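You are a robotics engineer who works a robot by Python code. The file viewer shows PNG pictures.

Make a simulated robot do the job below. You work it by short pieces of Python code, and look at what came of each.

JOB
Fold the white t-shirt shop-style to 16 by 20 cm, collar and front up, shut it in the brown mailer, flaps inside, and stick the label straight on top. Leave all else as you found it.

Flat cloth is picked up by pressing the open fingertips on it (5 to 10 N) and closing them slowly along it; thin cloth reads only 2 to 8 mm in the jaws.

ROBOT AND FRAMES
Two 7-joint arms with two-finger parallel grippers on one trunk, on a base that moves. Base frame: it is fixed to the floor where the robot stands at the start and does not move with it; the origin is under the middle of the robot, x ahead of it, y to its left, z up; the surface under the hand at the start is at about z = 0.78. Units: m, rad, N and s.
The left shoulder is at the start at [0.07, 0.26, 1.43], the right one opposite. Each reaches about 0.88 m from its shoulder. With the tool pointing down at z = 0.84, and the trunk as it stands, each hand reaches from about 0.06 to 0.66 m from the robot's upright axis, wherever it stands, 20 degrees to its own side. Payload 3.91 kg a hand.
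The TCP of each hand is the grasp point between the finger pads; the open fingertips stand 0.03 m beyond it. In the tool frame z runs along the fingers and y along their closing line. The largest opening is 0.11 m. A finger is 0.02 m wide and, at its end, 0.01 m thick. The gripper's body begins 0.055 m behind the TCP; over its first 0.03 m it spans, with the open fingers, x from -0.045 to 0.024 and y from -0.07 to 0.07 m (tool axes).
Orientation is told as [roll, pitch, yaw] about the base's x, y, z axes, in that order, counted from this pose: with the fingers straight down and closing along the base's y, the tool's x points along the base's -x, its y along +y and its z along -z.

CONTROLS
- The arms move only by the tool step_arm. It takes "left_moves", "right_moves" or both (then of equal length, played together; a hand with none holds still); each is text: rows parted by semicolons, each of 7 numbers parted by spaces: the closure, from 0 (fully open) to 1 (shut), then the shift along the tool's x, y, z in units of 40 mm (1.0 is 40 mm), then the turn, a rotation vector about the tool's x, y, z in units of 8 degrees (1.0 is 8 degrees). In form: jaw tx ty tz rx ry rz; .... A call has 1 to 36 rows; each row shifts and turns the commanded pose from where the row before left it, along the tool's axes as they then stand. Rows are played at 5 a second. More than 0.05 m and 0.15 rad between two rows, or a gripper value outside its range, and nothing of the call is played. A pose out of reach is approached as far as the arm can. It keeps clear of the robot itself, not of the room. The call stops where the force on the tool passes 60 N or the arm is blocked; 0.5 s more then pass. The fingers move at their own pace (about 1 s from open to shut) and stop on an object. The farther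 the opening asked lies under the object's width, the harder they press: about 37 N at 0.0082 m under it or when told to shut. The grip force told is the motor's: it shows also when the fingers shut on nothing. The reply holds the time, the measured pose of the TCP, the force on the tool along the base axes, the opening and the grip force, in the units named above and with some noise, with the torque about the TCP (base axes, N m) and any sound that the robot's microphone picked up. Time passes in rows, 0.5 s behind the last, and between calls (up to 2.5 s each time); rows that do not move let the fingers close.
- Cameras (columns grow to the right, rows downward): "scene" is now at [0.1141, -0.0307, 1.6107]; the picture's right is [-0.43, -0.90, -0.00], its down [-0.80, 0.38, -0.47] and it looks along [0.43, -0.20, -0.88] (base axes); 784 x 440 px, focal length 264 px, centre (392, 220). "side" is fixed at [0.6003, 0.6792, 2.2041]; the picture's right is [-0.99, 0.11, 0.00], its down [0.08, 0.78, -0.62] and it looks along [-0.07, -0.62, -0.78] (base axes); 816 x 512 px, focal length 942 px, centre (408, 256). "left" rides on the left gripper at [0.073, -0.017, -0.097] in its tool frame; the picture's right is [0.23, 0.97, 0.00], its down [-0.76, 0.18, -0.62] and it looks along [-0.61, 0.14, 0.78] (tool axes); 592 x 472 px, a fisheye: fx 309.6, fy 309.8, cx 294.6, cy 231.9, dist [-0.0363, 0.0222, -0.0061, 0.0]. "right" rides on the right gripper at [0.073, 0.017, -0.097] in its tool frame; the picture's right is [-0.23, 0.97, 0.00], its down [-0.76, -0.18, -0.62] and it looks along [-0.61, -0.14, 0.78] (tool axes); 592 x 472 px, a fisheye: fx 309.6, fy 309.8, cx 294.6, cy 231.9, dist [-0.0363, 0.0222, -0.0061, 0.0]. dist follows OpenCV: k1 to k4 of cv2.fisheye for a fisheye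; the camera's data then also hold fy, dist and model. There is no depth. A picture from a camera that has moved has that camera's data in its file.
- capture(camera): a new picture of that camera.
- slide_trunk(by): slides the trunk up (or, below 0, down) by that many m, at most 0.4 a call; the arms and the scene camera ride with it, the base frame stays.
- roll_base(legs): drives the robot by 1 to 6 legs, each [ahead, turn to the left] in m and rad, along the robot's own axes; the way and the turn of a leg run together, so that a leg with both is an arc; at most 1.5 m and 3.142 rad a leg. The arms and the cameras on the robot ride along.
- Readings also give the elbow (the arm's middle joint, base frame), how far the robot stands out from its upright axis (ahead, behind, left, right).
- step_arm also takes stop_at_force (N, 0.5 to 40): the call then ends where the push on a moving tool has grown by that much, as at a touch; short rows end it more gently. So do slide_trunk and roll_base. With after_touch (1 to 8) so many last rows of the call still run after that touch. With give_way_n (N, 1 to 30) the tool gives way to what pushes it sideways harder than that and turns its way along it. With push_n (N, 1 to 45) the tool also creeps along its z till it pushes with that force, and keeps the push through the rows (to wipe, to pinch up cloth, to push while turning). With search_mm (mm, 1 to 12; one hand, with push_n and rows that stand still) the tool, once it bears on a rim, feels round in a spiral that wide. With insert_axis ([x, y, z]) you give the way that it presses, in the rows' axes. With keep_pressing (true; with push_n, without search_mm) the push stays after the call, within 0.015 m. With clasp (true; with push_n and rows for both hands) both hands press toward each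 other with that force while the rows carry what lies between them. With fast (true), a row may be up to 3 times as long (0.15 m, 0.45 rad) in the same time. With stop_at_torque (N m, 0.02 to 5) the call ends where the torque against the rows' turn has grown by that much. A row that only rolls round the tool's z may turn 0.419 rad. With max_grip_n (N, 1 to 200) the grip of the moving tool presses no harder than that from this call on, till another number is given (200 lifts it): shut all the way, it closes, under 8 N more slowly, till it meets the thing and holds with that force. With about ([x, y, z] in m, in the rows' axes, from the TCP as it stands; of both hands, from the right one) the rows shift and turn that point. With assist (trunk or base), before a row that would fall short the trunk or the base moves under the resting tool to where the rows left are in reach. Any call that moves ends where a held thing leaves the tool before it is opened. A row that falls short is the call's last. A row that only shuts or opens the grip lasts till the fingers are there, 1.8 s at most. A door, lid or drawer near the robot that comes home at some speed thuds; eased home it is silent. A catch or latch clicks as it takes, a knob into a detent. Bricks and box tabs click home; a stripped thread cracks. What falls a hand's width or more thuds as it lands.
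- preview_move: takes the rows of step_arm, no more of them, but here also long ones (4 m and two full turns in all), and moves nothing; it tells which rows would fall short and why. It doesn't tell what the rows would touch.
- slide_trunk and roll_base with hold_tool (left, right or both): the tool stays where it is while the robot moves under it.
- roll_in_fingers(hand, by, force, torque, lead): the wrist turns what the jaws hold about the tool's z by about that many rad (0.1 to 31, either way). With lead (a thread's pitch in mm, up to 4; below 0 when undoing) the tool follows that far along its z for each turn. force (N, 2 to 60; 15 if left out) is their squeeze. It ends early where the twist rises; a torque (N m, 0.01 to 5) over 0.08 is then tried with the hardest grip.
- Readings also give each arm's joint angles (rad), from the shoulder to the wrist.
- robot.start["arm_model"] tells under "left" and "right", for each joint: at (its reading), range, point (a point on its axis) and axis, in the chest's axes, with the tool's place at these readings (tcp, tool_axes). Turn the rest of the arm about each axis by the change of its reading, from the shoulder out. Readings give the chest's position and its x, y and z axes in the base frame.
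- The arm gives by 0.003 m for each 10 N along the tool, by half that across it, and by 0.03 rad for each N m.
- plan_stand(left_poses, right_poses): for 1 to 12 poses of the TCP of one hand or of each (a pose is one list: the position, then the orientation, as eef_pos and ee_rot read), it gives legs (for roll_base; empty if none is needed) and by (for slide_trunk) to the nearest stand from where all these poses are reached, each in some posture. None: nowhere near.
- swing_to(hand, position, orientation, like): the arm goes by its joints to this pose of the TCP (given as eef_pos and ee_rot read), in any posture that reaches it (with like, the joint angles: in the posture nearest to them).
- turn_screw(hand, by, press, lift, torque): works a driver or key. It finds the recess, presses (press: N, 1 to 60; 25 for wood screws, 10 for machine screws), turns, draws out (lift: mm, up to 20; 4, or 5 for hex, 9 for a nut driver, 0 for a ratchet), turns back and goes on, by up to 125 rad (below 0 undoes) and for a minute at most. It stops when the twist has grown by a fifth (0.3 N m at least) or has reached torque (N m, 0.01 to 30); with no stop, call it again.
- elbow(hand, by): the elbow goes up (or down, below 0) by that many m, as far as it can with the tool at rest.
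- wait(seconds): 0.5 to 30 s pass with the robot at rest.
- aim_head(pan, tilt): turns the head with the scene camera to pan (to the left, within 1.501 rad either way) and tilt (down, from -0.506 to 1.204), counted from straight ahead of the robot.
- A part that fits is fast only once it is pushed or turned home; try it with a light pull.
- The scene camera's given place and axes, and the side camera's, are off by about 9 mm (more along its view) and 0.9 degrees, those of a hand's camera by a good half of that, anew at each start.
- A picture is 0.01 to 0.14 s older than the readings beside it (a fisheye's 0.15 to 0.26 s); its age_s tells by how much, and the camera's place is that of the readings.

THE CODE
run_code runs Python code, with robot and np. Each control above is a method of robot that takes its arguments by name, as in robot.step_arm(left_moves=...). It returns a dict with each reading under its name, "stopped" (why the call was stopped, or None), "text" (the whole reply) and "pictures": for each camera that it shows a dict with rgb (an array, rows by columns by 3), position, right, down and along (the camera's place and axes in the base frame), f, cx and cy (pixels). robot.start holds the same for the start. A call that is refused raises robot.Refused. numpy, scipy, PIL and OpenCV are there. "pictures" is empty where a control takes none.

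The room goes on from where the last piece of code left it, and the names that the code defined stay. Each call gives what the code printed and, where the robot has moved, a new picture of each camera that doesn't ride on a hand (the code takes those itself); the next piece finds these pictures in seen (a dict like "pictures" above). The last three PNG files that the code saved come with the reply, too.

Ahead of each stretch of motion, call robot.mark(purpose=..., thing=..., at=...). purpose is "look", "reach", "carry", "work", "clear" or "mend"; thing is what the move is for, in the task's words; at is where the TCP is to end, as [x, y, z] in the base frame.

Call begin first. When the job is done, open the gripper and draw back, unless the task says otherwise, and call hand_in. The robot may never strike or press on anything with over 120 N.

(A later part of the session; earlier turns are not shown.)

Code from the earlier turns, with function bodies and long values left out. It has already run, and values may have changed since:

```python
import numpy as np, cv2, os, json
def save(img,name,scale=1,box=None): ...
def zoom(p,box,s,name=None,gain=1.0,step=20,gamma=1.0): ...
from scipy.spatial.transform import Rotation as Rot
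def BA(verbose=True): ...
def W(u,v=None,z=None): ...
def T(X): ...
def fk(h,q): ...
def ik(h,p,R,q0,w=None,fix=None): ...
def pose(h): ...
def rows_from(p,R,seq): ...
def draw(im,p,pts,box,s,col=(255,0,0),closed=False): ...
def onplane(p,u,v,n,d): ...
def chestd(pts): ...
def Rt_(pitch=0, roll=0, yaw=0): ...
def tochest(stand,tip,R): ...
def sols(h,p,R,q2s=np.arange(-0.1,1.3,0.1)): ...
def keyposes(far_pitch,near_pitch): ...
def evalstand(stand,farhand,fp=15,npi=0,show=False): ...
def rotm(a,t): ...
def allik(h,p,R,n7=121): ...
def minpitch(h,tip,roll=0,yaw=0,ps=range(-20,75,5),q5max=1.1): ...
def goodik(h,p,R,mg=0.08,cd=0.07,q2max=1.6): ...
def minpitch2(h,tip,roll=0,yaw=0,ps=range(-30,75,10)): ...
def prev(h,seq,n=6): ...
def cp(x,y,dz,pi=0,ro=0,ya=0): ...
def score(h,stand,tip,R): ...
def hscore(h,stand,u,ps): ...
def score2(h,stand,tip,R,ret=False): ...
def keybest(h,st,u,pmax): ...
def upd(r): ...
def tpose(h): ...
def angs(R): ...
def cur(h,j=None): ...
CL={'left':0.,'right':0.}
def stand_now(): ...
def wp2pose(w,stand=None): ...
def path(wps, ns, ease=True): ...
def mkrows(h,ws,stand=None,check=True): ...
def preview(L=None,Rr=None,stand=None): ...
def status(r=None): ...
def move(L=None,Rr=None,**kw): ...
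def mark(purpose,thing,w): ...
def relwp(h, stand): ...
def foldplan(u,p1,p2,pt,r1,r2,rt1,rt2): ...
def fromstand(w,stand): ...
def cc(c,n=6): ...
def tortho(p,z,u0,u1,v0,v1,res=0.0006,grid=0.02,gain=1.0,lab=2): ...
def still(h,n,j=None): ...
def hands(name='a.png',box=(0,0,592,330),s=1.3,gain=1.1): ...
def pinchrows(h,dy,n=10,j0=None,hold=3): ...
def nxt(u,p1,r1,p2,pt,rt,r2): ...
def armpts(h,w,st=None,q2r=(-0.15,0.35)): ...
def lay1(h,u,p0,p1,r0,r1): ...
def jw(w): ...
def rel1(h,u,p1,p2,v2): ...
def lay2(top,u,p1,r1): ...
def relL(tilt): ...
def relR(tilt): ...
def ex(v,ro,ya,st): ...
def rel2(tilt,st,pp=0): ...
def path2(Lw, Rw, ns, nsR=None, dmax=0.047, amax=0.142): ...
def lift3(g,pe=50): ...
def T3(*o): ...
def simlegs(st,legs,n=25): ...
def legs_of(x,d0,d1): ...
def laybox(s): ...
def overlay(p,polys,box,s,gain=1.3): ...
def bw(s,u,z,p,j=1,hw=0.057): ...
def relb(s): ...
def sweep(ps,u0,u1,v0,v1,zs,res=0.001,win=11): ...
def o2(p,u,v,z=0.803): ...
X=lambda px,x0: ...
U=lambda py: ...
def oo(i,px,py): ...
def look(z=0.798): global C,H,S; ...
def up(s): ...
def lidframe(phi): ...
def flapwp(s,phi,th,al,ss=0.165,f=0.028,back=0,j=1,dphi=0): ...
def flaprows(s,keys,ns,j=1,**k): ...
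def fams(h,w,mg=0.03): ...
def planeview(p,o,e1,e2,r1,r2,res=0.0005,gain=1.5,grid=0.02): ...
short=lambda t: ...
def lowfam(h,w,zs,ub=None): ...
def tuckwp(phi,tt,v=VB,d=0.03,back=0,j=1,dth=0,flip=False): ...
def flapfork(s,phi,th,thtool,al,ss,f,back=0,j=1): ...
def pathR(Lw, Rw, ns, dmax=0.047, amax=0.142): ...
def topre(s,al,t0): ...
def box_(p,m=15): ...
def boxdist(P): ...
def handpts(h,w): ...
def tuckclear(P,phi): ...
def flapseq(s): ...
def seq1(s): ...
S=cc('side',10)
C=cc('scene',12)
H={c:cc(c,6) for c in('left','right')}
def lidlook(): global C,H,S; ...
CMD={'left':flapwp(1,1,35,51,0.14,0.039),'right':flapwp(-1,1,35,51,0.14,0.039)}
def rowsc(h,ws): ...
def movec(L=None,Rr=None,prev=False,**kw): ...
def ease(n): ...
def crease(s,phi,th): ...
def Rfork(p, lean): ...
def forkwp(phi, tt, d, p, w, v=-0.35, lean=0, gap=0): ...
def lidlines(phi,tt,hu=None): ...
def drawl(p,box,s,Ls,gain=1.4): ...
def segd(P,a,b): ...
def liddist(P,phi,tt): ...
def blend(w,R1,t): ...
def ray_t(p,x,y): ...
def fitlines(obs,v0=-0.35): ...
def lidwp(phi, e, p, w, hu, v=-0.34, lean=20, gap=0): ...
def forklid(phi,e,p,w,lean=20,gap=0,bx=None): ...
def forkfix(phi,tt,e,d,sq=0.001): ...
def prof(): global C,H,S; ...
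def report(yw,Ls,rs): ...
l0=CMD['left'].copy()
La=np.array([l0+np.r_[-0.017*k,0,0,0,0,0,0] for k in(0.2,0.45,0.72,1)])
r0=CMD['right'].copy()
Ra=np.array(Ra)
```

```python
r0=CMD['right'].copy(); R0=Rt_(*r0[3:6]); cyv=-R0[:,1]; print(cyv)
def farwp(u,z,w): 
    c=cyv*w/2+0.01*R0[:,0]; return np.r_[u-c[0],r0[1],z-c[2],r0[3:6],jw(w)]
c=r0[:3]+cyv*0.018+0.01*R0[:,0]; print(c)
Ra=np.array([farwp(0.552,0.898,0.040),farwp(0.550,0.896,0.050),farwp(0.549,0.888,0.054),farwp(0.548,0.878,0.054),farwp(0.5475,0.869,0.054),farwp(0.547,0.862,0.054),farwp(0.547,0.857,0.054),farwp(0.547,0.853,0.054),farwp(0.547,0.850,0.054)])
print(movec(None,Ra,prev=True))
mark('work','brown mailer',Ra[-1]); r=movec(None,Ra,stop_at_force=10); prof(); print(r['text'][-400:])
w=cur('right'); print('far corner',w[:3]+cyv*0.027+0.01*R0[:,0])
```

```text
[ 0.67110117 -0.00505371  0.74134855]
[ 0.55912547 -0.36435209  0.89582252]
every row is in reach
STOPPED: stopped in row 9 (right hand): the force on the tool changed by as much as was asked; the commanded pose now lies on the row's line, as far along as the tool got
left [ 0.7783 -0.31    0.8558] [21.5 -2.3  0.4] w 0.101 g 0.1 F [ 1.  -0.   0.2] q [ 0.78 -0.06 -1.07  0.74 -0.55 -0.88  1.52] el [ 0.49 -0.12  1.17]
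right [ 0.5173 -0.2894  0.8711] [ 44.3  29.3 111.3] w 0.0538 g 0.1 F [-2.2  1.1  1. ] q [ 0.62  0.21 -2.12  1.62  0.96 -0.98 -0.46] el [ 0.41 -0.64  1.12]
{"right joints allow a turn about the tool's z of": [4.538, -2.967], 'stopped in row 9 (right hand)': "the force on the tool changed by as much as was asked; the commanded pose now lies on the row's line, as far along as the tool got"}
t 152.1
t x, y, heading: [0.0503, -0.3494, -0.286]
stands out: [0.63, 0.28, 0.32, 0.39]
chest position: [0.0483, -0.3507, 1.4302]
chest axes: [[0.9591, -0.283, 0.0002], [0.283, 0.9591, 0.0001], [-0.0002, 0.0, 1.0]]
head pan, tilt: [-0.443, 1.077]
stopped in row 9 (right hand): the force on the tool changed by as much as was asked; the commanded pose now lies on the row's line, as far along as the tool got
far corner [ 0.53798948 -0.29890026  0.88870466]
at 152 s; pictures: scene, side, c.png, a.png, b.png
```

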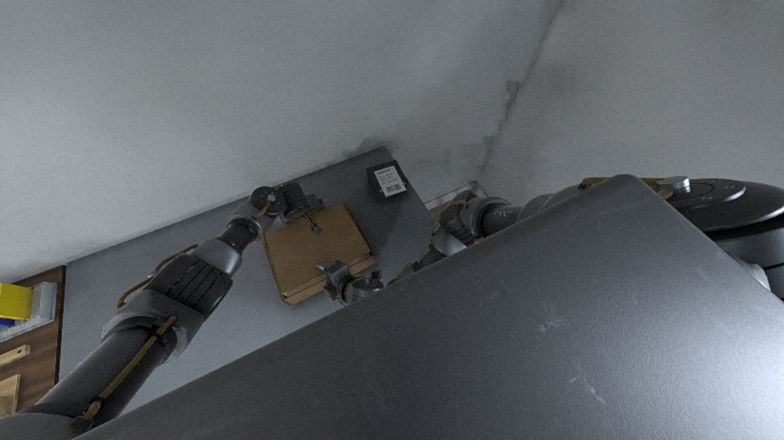

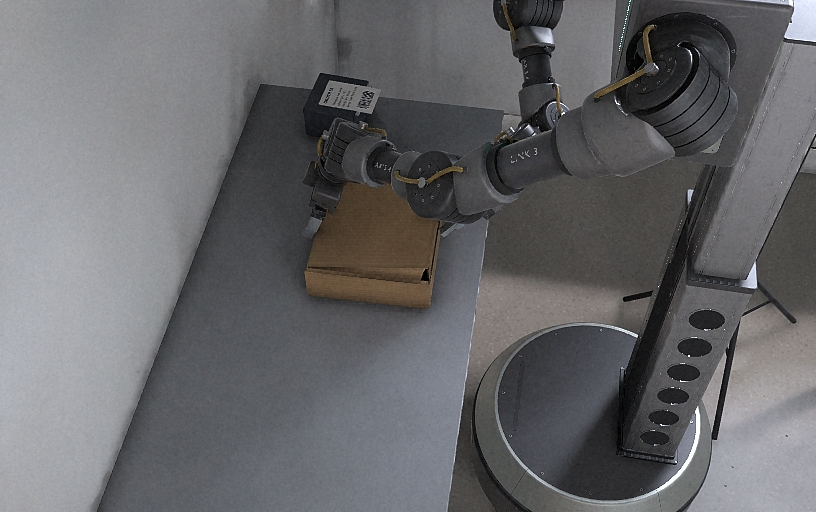

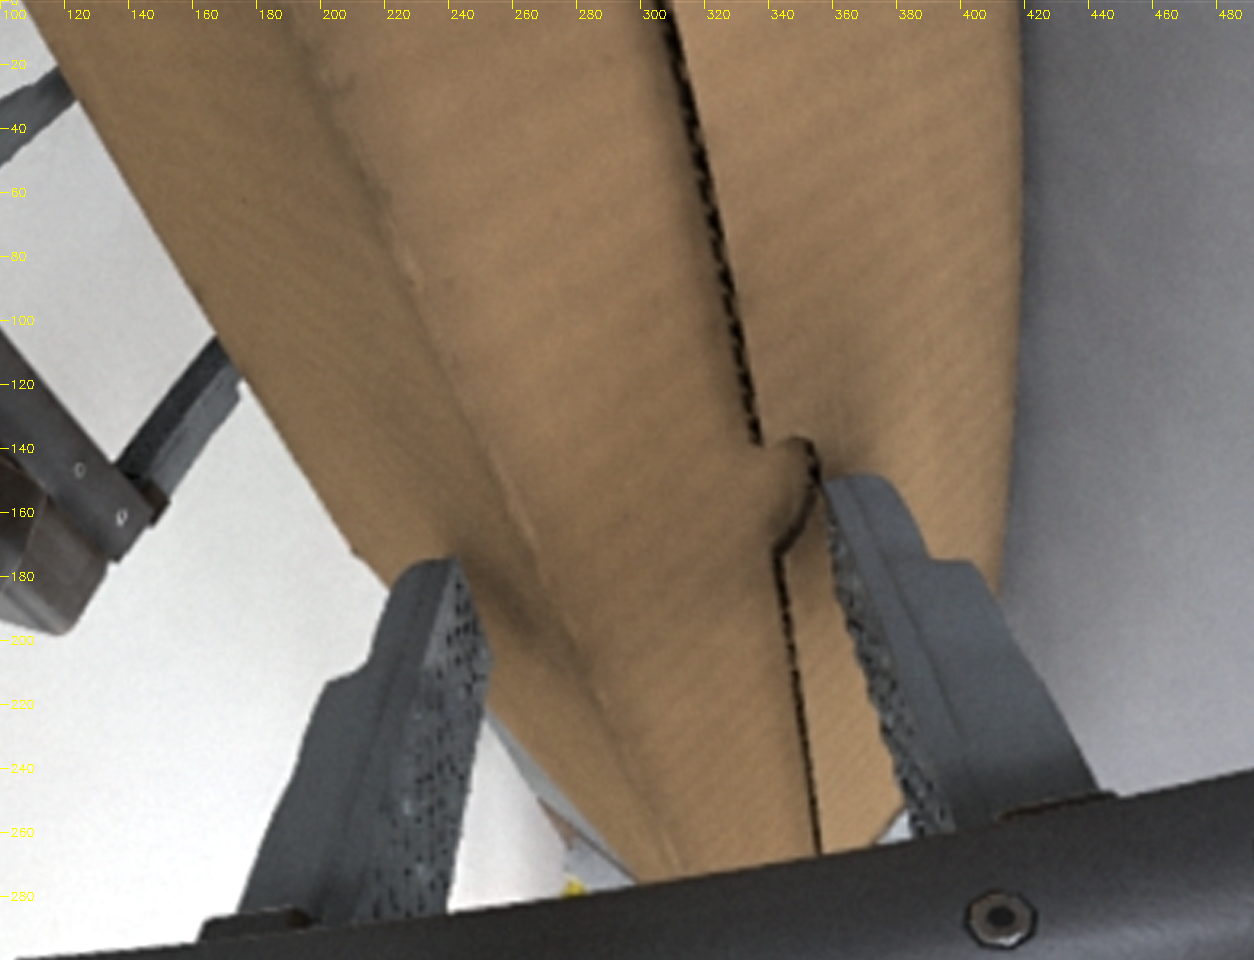

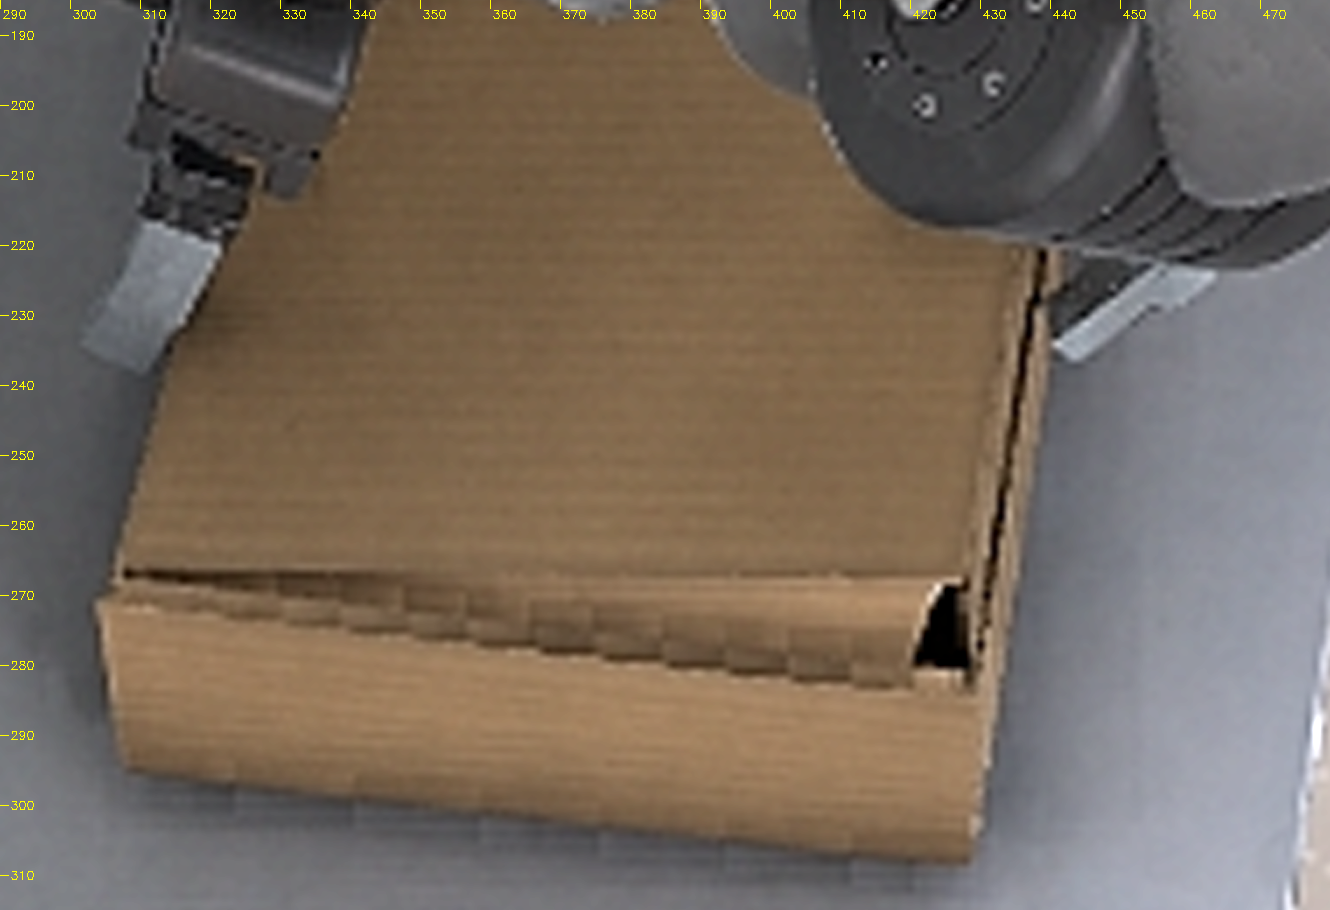

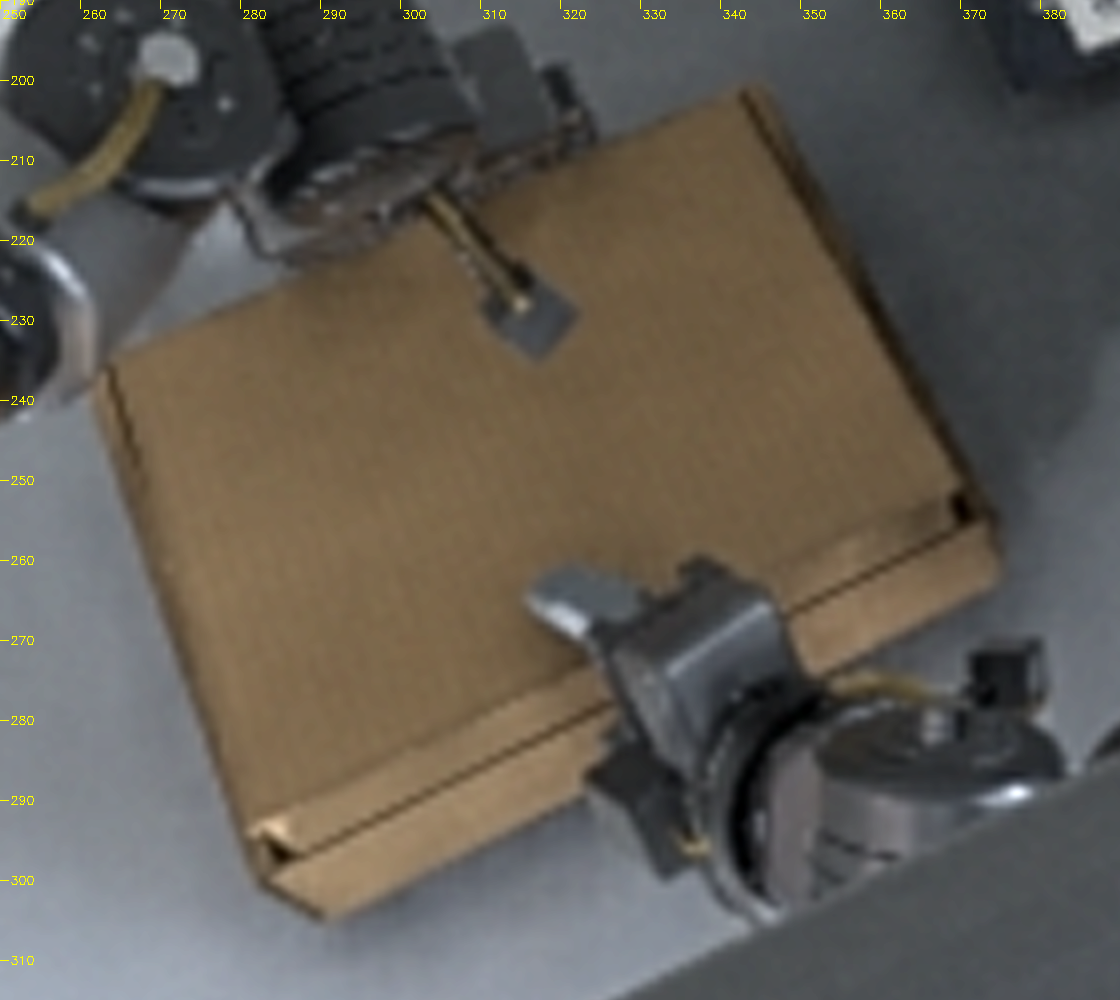

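```python
print(r['text'][:700])
import types
used=set()
for k_,f_ in list(globals().items()):
    if isinstance(f_,types.FunctionType) and f_.__globals__ is globals():
        def names(co):
            s=set(co.co_names)
            for c_ in co.co_consts:
                if isinstance(c_,types.CodeType): s|=names(c_)
            return s
        for n_ in names(f_.__code__):
            if n_ in globals() and not callable(globals()[n_]) and not isinstance(globals()[n_],types.ModuleType): used.add(n_)
print(sorted(used))
```

```text
time_s: 152.1
left_eef_pos: [0.64, -0.5084, 0.8661]
left_ee_rot: [-0.045, -0.375, -0.246]
left_wrist_force: [1.0, -0.3, 0.2]
left_torque: [0.05, -0.03, -0.04]
left_gripper_width: 0.101
left_grip_force: 0.1
left_joint angles: [0.777, -0.059, -1.068, 0.737, -0.545, -0.883, 1.525]
left_elbow: [0.438, -0.246, 1.172]
right_eef_pos: [0.4142, -0.4414, 0.8857]
right_ee_rot: [-0.874, -0.236, 1.573]
right_wrist_force: [-1.8, 1.6, 1.0]
right_torque: [0.0, 0.05, -0.04]
right_gripper_width: 0.0538
right_grip_force: 0.1
right_joint angles: [0.621, 0.209, -2.117, 1.623, 0.958, -0.984, -0.456]
right_elbow: [0.224, -0.729, 1.116]
right joints allow a turn about the tool's z of: [4.538, -2.967]
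trunk travel l
['AL', 'AM', 'BX', 'C', 'CAL', 'CAMS', 'CH', 'CL', 'CMD', 'CV', 'FG', 'H', 'HU', 'HZ', 'J60', 'JO', 'KEY', 'KNOWN', 'LID', 'LL', 'OBS', 'R0', 'Rt', 'S', 'SG', 'ST', 'TH', 'TILT', 'UM', 'VB', 'VIEWS', 'Z', 'Z0', 'ZT', 'ZTAB', 'al', 'cyv', 'goal', 'pe', 'pi', 'r0', 'robot', 's0', 't0', 'tr', 'x']
at 152 s; pictures: none, as the robot has not moved
```

```python
R0=np.diag([-1.,1.,-1.])
status(); CMD['left']=cur('left'); CMD['right']=cur('right')
Rr_=Rt_(*CMD['right'][3:6]); cyv=-Rr_[:,1]
print('far',np.round(CMD['right'][:3]+cyv*0.027+0.01*Rr_[:,0],4),'near',np.round(CMD['right'][:3]-cyv*0.027+0.01*Rr_[:,0],4))
prof(); hr=H['right']
print('front-left top',T3((S,430,284),(C,282.3,299.5)),'rear-left top',T3((S,303.5,271),(C,261,238)),'lid corner',T3((S,428,267.7),(C,281.5,292.5)))
save(np.hstack([tortho(p_,0.855,0.48,0.80,-0.50,-0.15,res=0.0005,gain=1.6) for p_ in(C,S)]),'a.png')
```

```text
left [ 0.763  -0.3213  0.8382] [21.5 -2.3  0.4] w 0.101 g 0.1 F [ 1.  -0.   0.2] q [ 0.78 -0.06 -1.07  0.74 -0.55 -0.88  1.52] el [ 0.49 -0.12  1.17]
right [ 0.5375 -0.3051  0.867 ] [ 44.3  29.3 111.3] w 0.0538 g 0.1 F [-2.2  1.1  1. ] q [ 0.62  0.21 -2.12  1.62  0.96 -0.98 -0.46] el [ 0.41 -0.64  1.12]
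far [ 0.5581 -0.3145  0.8848] near [ 0.5221 -0.3144  0.8445]
front-left top (array([ 0.519, -0.175,  0.856]), array([0.0011, 0.0011])) rear-left top (array([ 0.742, -0.17 ,  0.849]), array([0.0045, 0.0045])) lid corner (array([ 0.526, -0.186,  0.889]), array([0.002, 0.002]))
at 152 s; pictures: c.png, b.png, a.png
```

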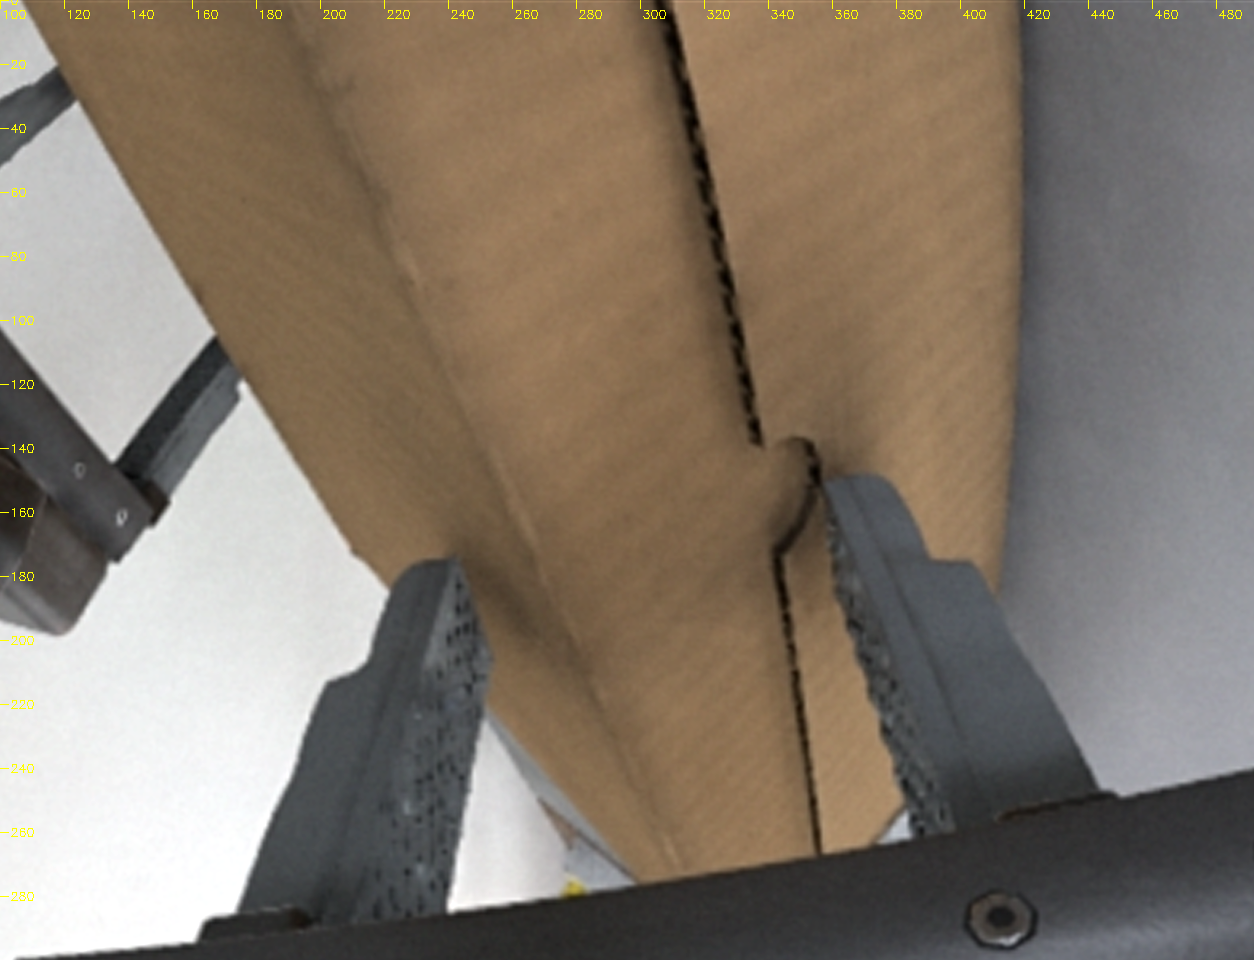

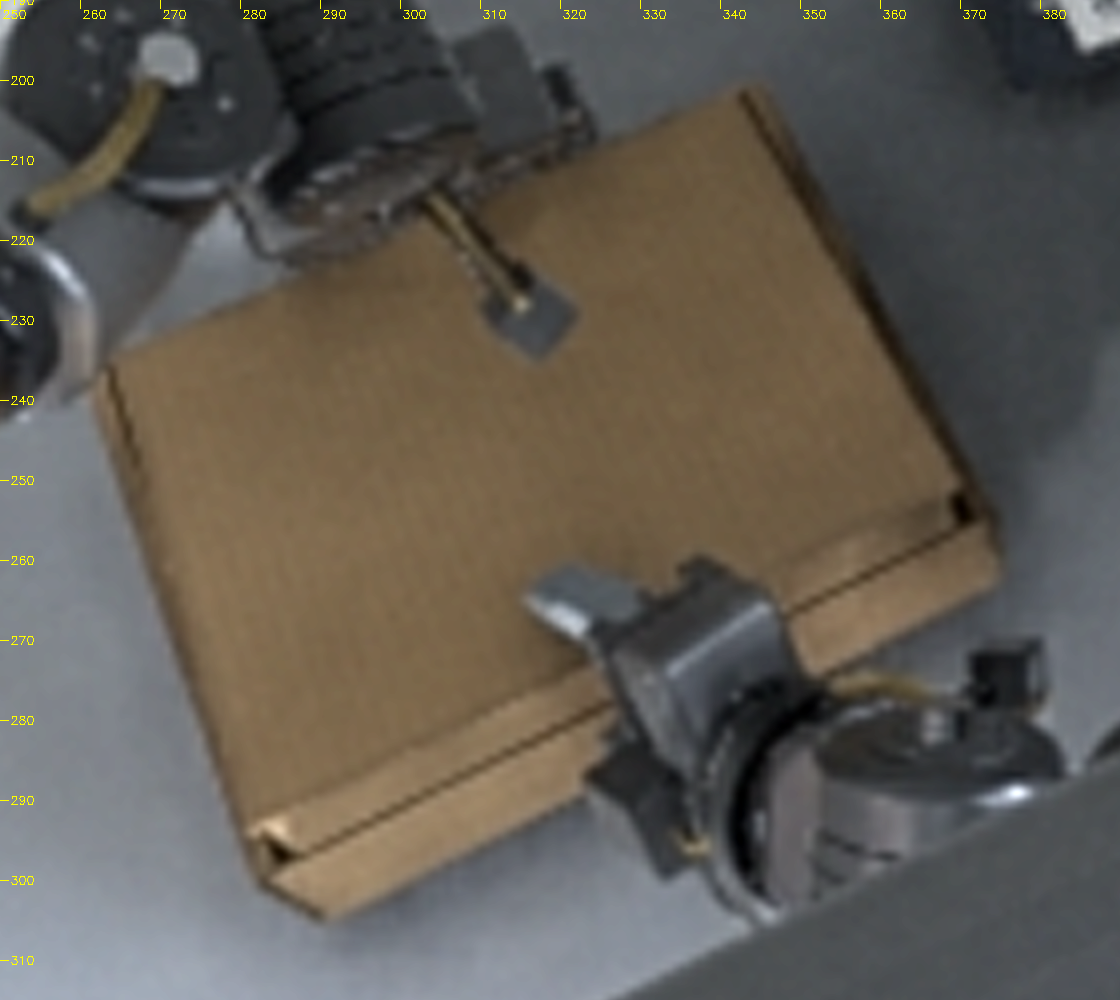

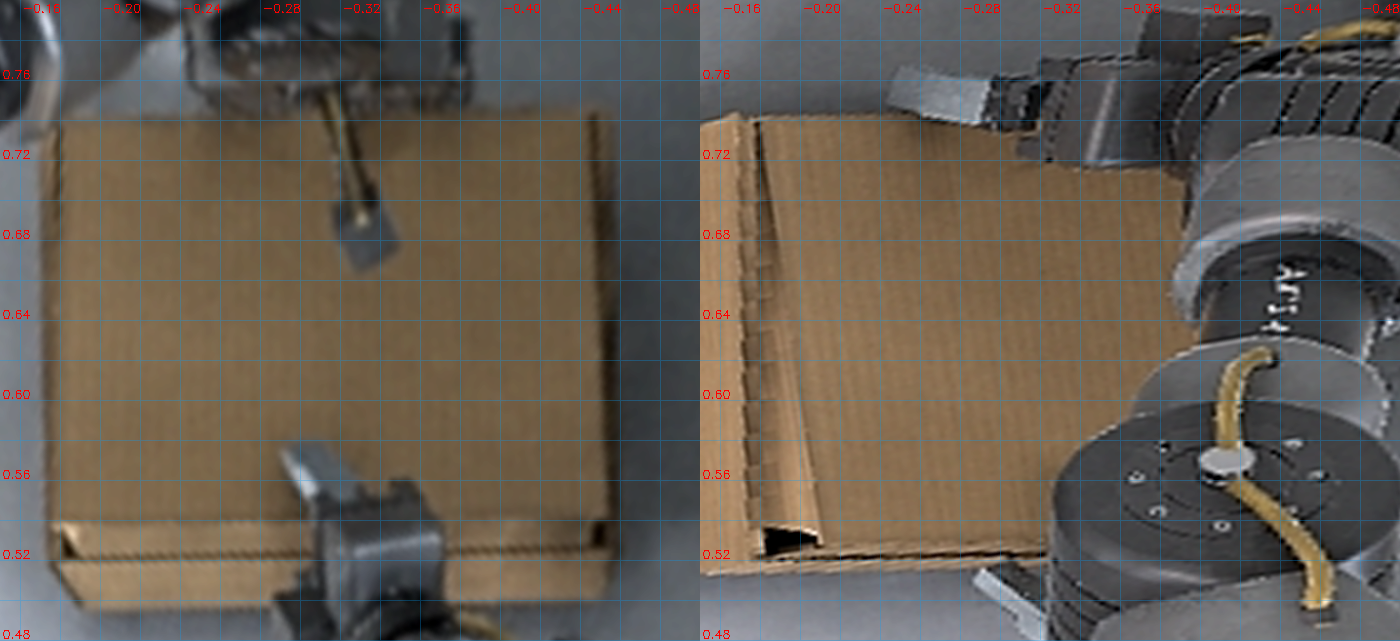

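```python
rc=CMD['right'].copy()
def farwp(u,z,w):
    q=cyv*w/2+0.01*Rr_[:,0]; return np.r_[u-q[0],rc[1],z-q[2],rc[3:6],jw(w)]
Ra=np.array([farwp(0.5505,0.885,0.054),farwp(0.549,0.877,0.054),farwp(0.548,0.869,0.054),farwp(0.5475,0.862,0.054),farwp(0.547,0.857,0.054),farwp(0.547,0.8535,0.054),farwp(0.547,0.851,0.054)])
Ra[:,6]=CL['right']; print(np.round(Ra[:,:3],4)); print(rowsc('right',Ra)); print(movec(None,Ra,prev=True))
mark('work','brown mailer',Ra[-1]); r=movec(None,Ra,stop_at_force=10); prof()
print('far corner',cur('right')[:3]+cyv*0.027+0.01*Rr_[:,0])
```

```text
[[ 0.5299 -0.3051  0.8672]
 [ 0.5284 -0.3051  0.8592]
 [ 0.5274 -0.3051  0.8512]
 [ 0.5269 -0.3051  0.8442]
 [ 0.5264 -0.3051  0.8392]
 [ 0.5264 -0.3051  0.8357]
 [ 0.5264 -0.3051  0.8332]]
0.5091 -0.0508 0.1224 -0.1363 0.0000 0.0000 0.0000; 0.5091 0.0370 0.1741 0.0986 0.0000 0.0000 0.0000; 0.5091 0.0403 0.1658 0.1073 0.0000 0.0000 0.0000; 0.5091 0.0377 0.1388 0.1005 0.0000 0.0000 0.0000; 0.5091 0.0260 0.1015 0.0693 0.0000 0.0000 0.0000; 0.5091 0.0205 0.0652 0.0546 0.0000 0.0000 0.0000; 0.5091 0.0146 0.0466 0.0390 0.0000 0.0000 0.0000
every row is in reach
left [ 0.7629 -0.3213  0.8383] [21.5 -2.3  0.5] w 0.101 g 0.0 F [-0.3 -0.2 -0.1] q [ 0.78 -0.06 -1.07  0.74 -0.55 -0.88  1.53] el [ 0.49 -0.12  1.17]
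right [ 0.5282 -0.3055  0.8336] [ 44.7  29.5 111.5] w 0.0541 g 1.5 F [-0.   0.1  3.9] q [ 0.56  0.19 -2.11  1.5   0.93 -0.9  -0.4 ] el [ 0.39 -0.64  1.1 ]
{"right joints allow a turn about the tool's z of": [4.538, -2.967]}
t 154.3
far corner [ 0.54881322 -0.31487599  0.85143204]
at 154 s; pictures: scene, side, c.png, a.png, b.png
```

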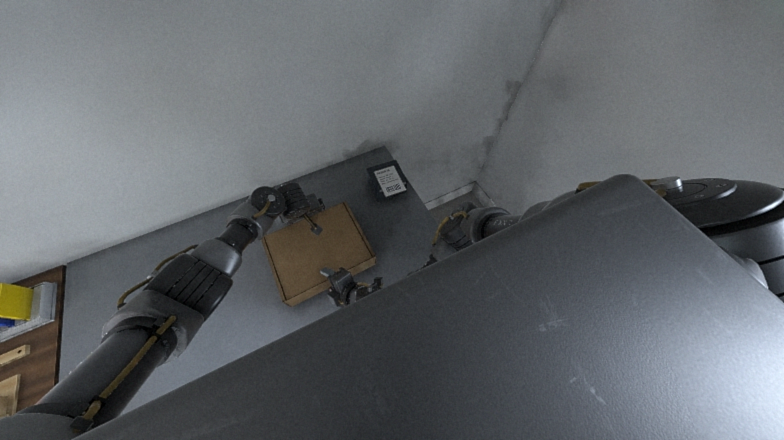

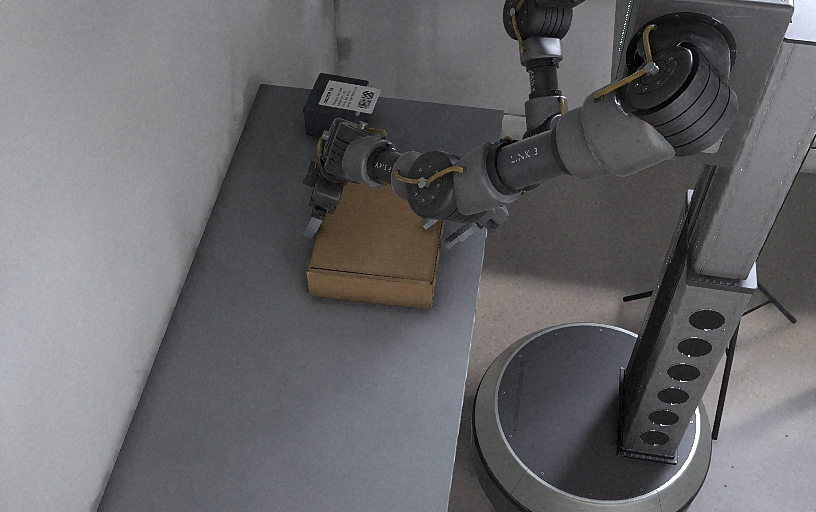

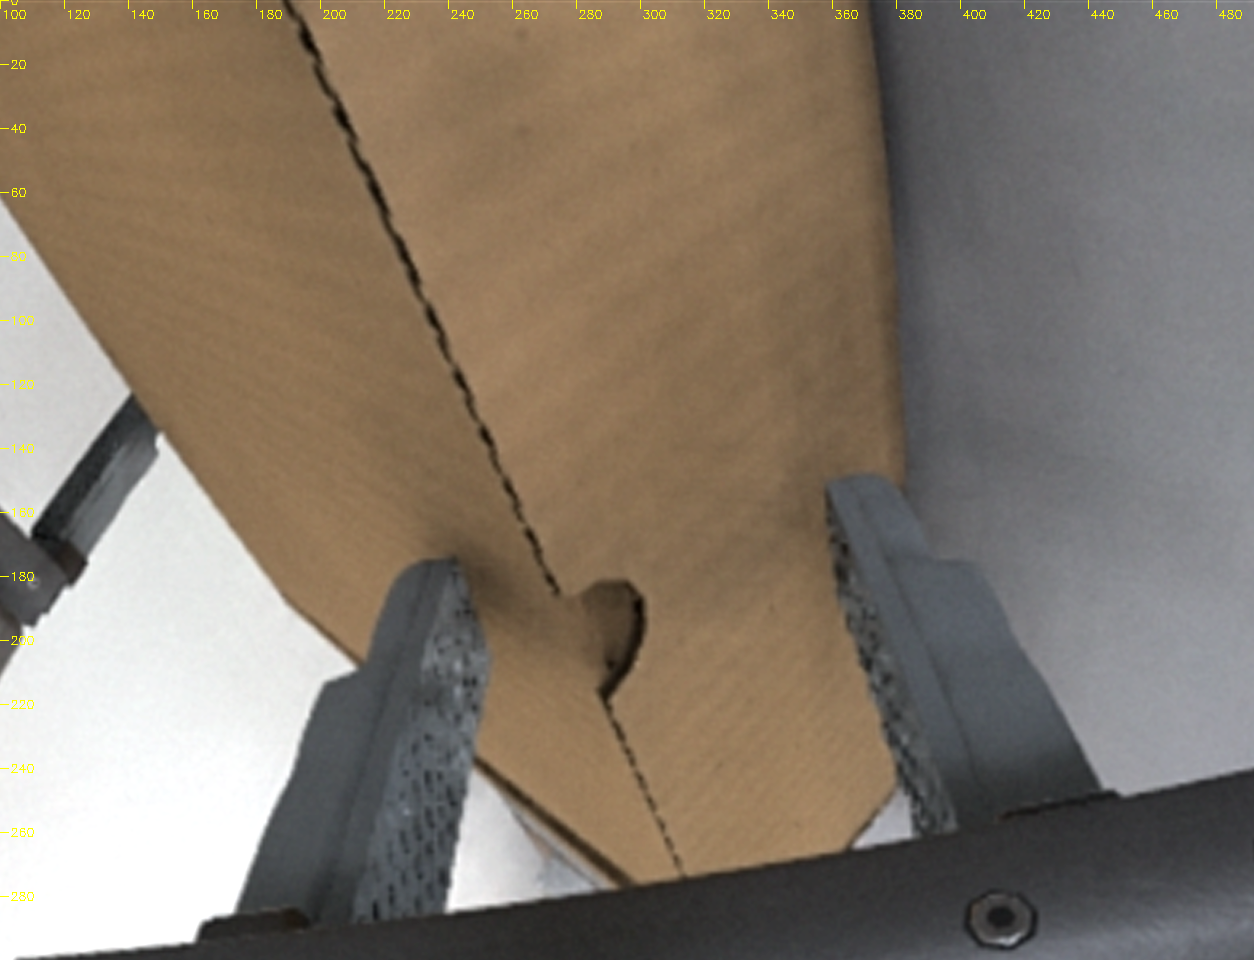

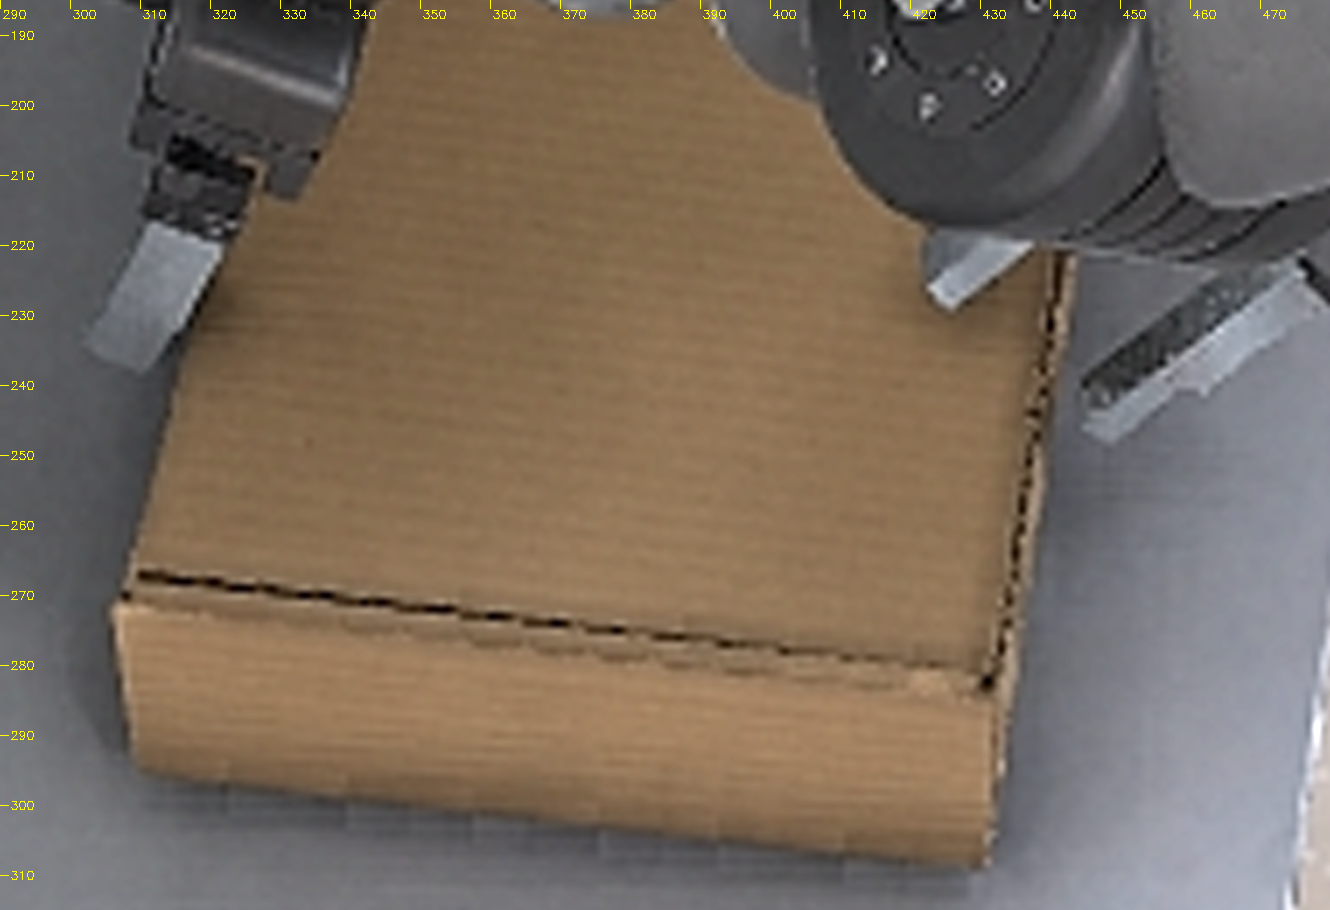

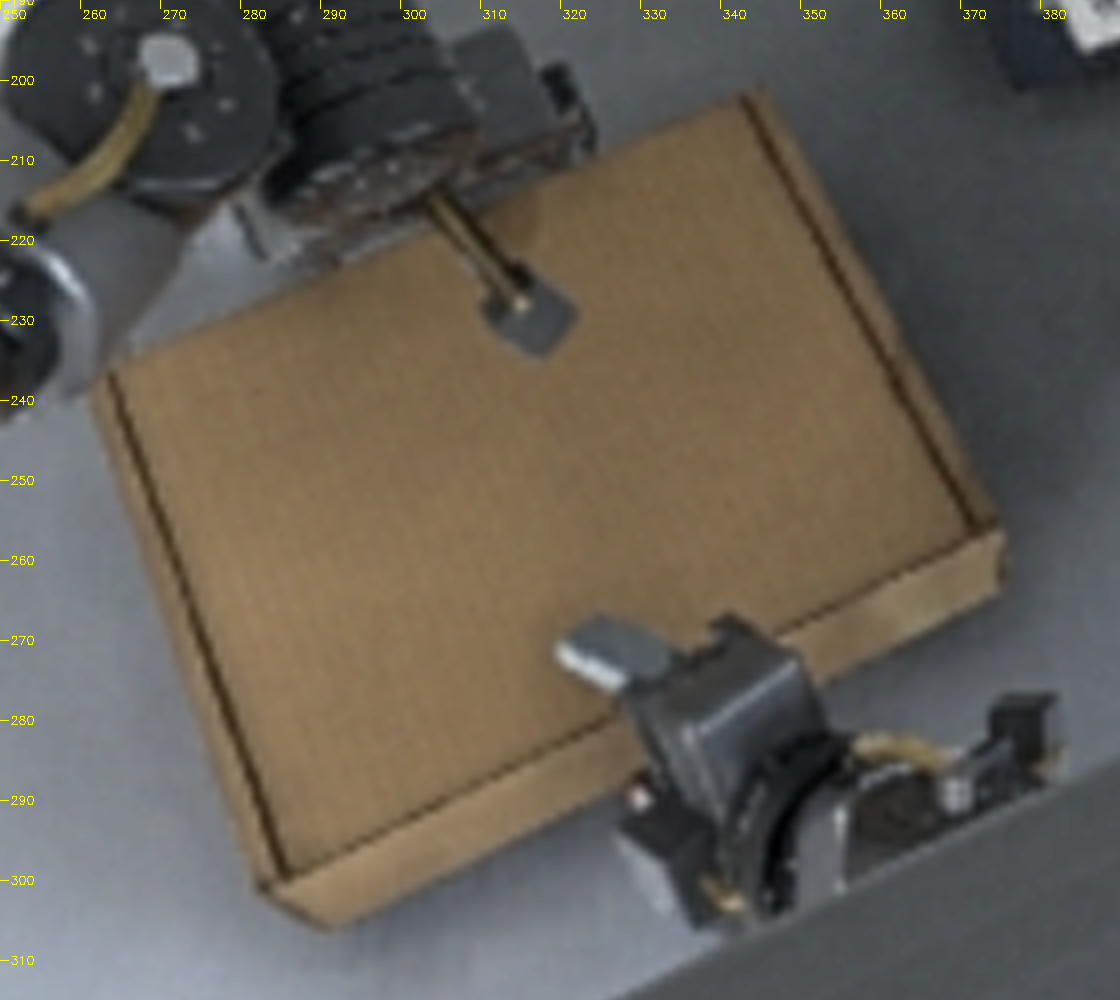

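```python
S=cc('side',14); C=cc('scene',14)
zoom(S,(295,60,395,150),11,'a.png',gain=1.5,step=10); zoom(C,(355,150,420,210),16,'b.png',gain=1.7,step=5)
save(np.hstack([tortho(p_,0.853,0.66,0.88,-0.71,-0.53,res=0.0003,gain=1.6) for p_ in(C,S)]),'c.png')
```

```text
at 154 s; pictures: a.png, b.png, c.png
```

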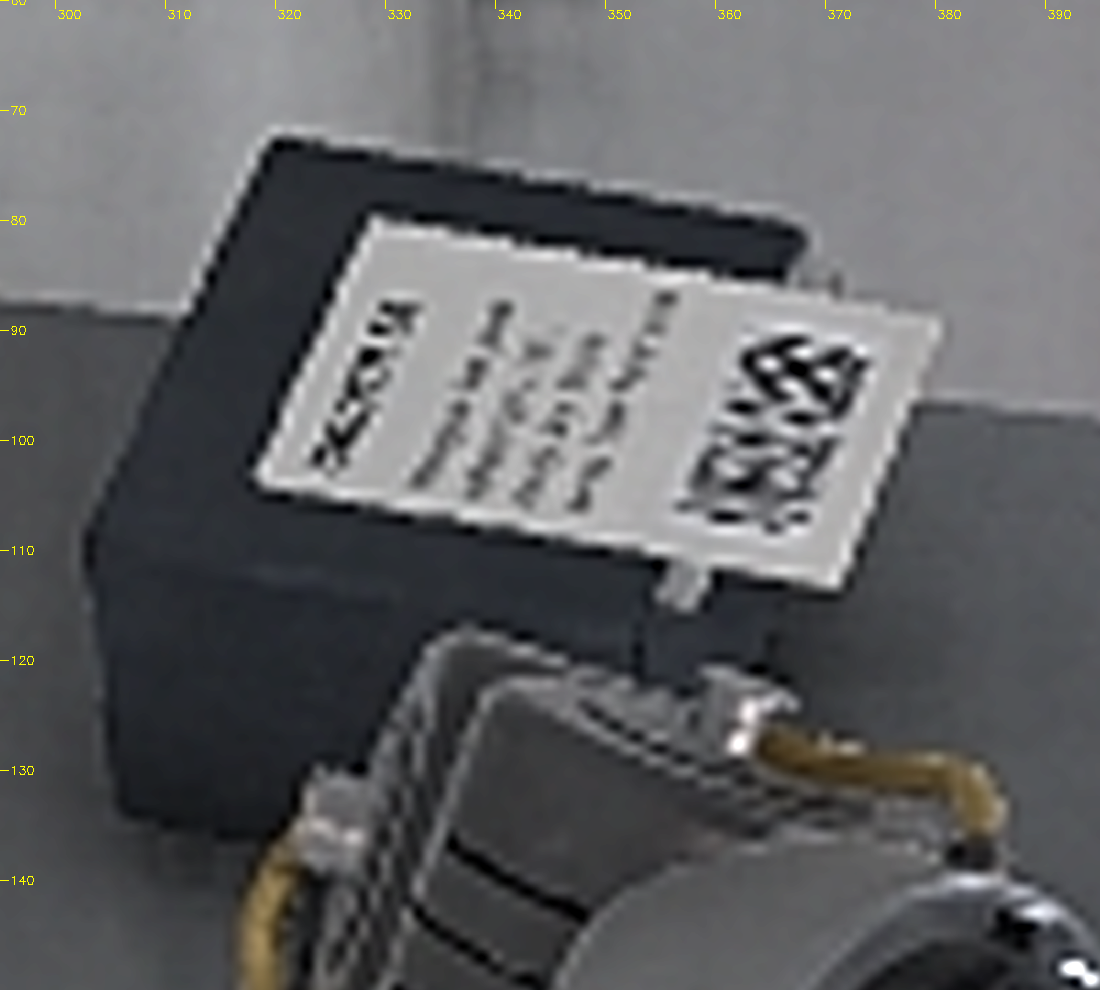

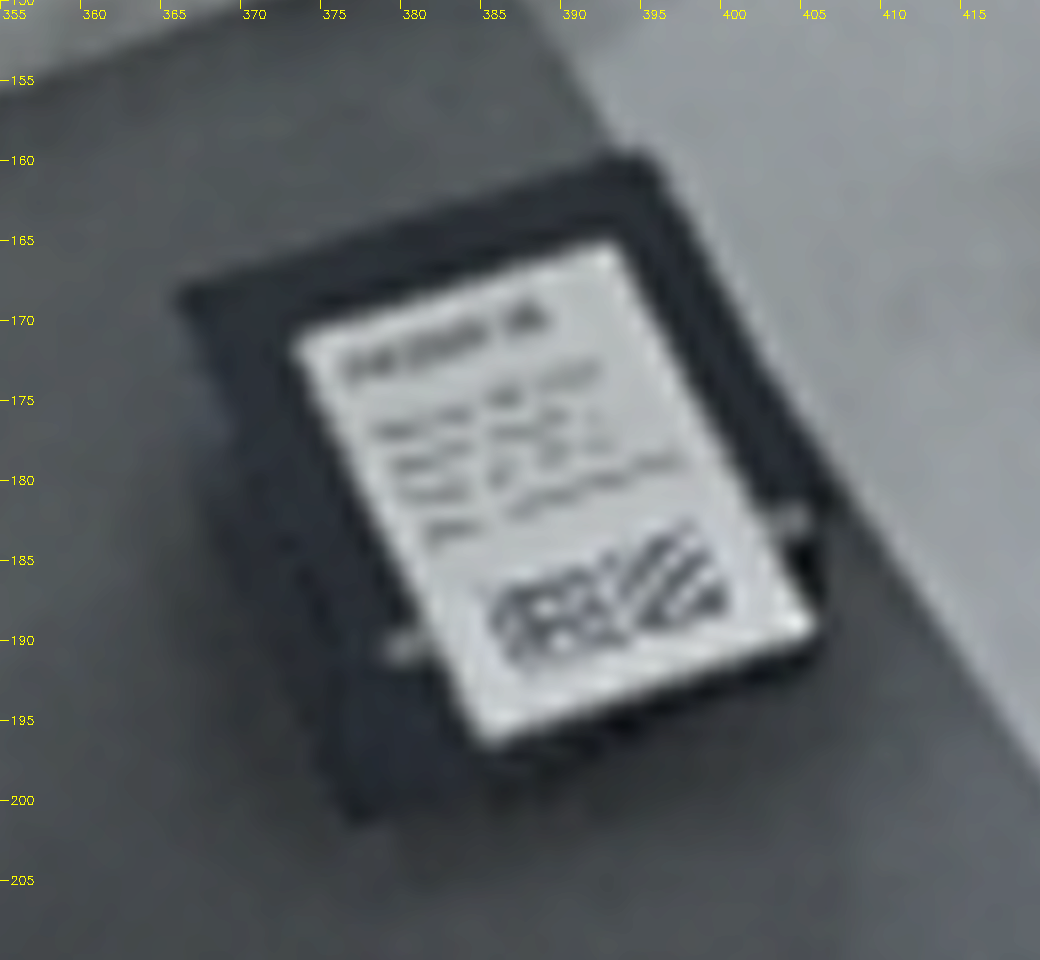

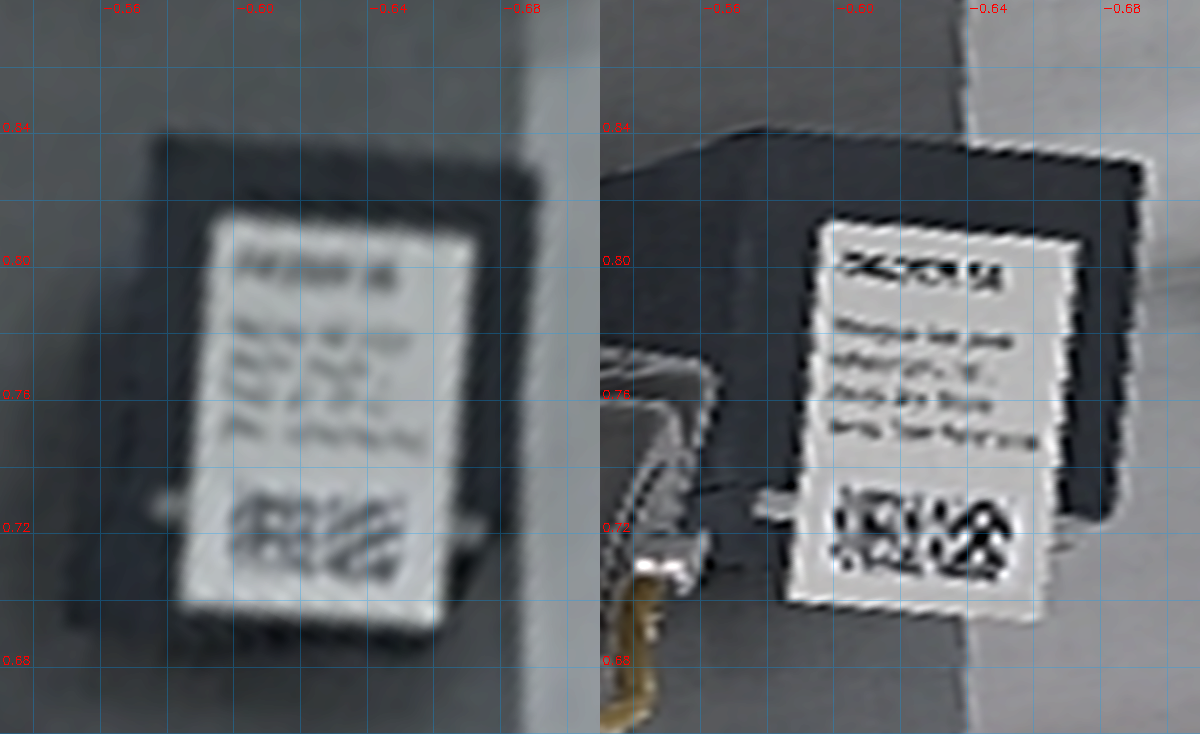

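```python
LC=np.array([T3((S,*a_),(C,*b_))[0] for a_,b_ in(((318,104.3),(373.2,171.0)),((328.5,79.6),(393.2,164.8)),((371.3,113.6),(384.8,197.0)),((381,88.6),(406,189.6)))]); print(LC)
def Rlab(p,yaw): return Rot.from_euler('z',yaw,degrees=True).as_matrix()@Rt_(p,0,90)
LY=-5.0; lax=np.array([np.cos(np.radians(LY)),np.sin(np.radians(LY)),0]); NE=np.array([0.696,-0.6235,0.853])
def labwp(dep,p=84,dz=0,w=0.026): 
    return np.r_[NE+dep*lax+[0,0,dz],angs(Rlab(p,LY)),jw(w)]
rc=CMD['right'].copy(); Rg=Rlab(84,LY)
Rw=[rc,np.r_[0.508,-0.325,0.868,blend(rc,Rg,0.08),jw(0.054)],np.r_[0.53,-0.49,0.895,blend(rc,Rg,0.55),jw(0.04)],np.r_[0.615,-0.605,0.868,blend(rc,Rg,0.95),jw(0.028)],labwp(-0.022,dz=0.002)]
lc=CMD['left'].copy(); WAITL=np.array([0.675,-0.175,0.945,14,-14,0,1.0])
Lw=[lc,np.r_[0.766,-0.318,0.872,lc[3:6],lc[6]],[0.73,-0.255,0.925,18,-8,0,0.6],np.r_[0.685,-0.19,0.943,14.5,-13,0,0.95],WAITL]
La,Ra=pathR(Lw,Rw,[2,4,4,3]); print(len(Ra),movec(La,Ra,prev=True))
def boxd2(P):
    lo=np.array([0.516,-0.459,0.70]); hi=np.array([0.742,-0.170,0.856]); d=np.maximum(lo-P,P-hi); return np.where((d>0).any(1),np.linalg.norm(np.maximum(d,0),axis=1),d.max(1)).min()
for a_,b_ in zip(La,Ra):
    Pl=np.vstack(list(handpts('left',a_).values())); Pr=np.vstack(list(handpts('right',b_).values()))
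    print(np.round(b_,3),'R box %.3f zmin %.3f | L box %.3f'%(boxd2(Pr),Pr[:,2].min(),boxd2(Pl)))
```

```text
[[ 0.813 -0.593  0.856]
 [ 0.808 -0.672  0.855]
 [ 0.698 -0.582  0.855]
 [ 0.693 -0.662  0.853]]
14 every row is in reach
[  0.518  -0.311   0.846  45.289  28.966 111.214   0.509] R box 0.009 zmin 0.816 | L box 0.007
[  0.508  -0.323   0.866  47.374  28.256 110.919   0.509] R box 0.022 zmin 0.836 | L box 0.016
[  0.509  -0.345   0.876  50.376  27.149 110.4     0.518] R box 0.020 zmin 0.845 | L box 0.025
[  0.513  -0.385   0.884  54.967  25.202 109.334   0.547] R box 0.016 zmin 0.854 | L box 0.036
[  0.519  -0.43    0.891  60.08   22.503 107.596   0.584] R box 0.012 zmin 0.861 | L box 0.048
[  0.526  -0.473   0.895  65.132  18.935 104.967   0.621] R box 0.012 zmin 0.862 | L box 0.058
[  0.536  -0.507   0.894  69.467  14.607 101.444   0.651] R box 0.038 zmin 0.856 | L box 0.065
[ 0.553 -0.54   0.889 73.944  7.698 95.385  0.682] R box 0.070 zmin 0.844 | L box 0.071
[ 0.575 -0.571  0.881 77.896 -3.209 85.281  0.711] R box 0.072 zmin 0.830 | L box 0.076
[  0.599  -0.594   0.873  80.481 -17.278  71.831   0.734] R box 0.085 zmin 0.817 | L box 0.080
[  0.619  -0.607   0.867  81.473 -27.071  62.344   0.747] R box 0.095 zmin 0.809 | L box 0.082
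[  0.643  -0.614   0.862  81.889 -33.213  56.367   0.756] R box 0.101 zmin 0.802 | L box 0.083
[  0.665  -0.62    0.857  82.122 -37.853  51.841   0.761] R box 0.105 zmin 0.797 | L box 0.084
[  0.674  -0.622   0.855  82.196 -39.667  50.071   0.764] R box 0.107 zmin 0.794 | L box 0.084
at 154 s; pictures: scene, side
```

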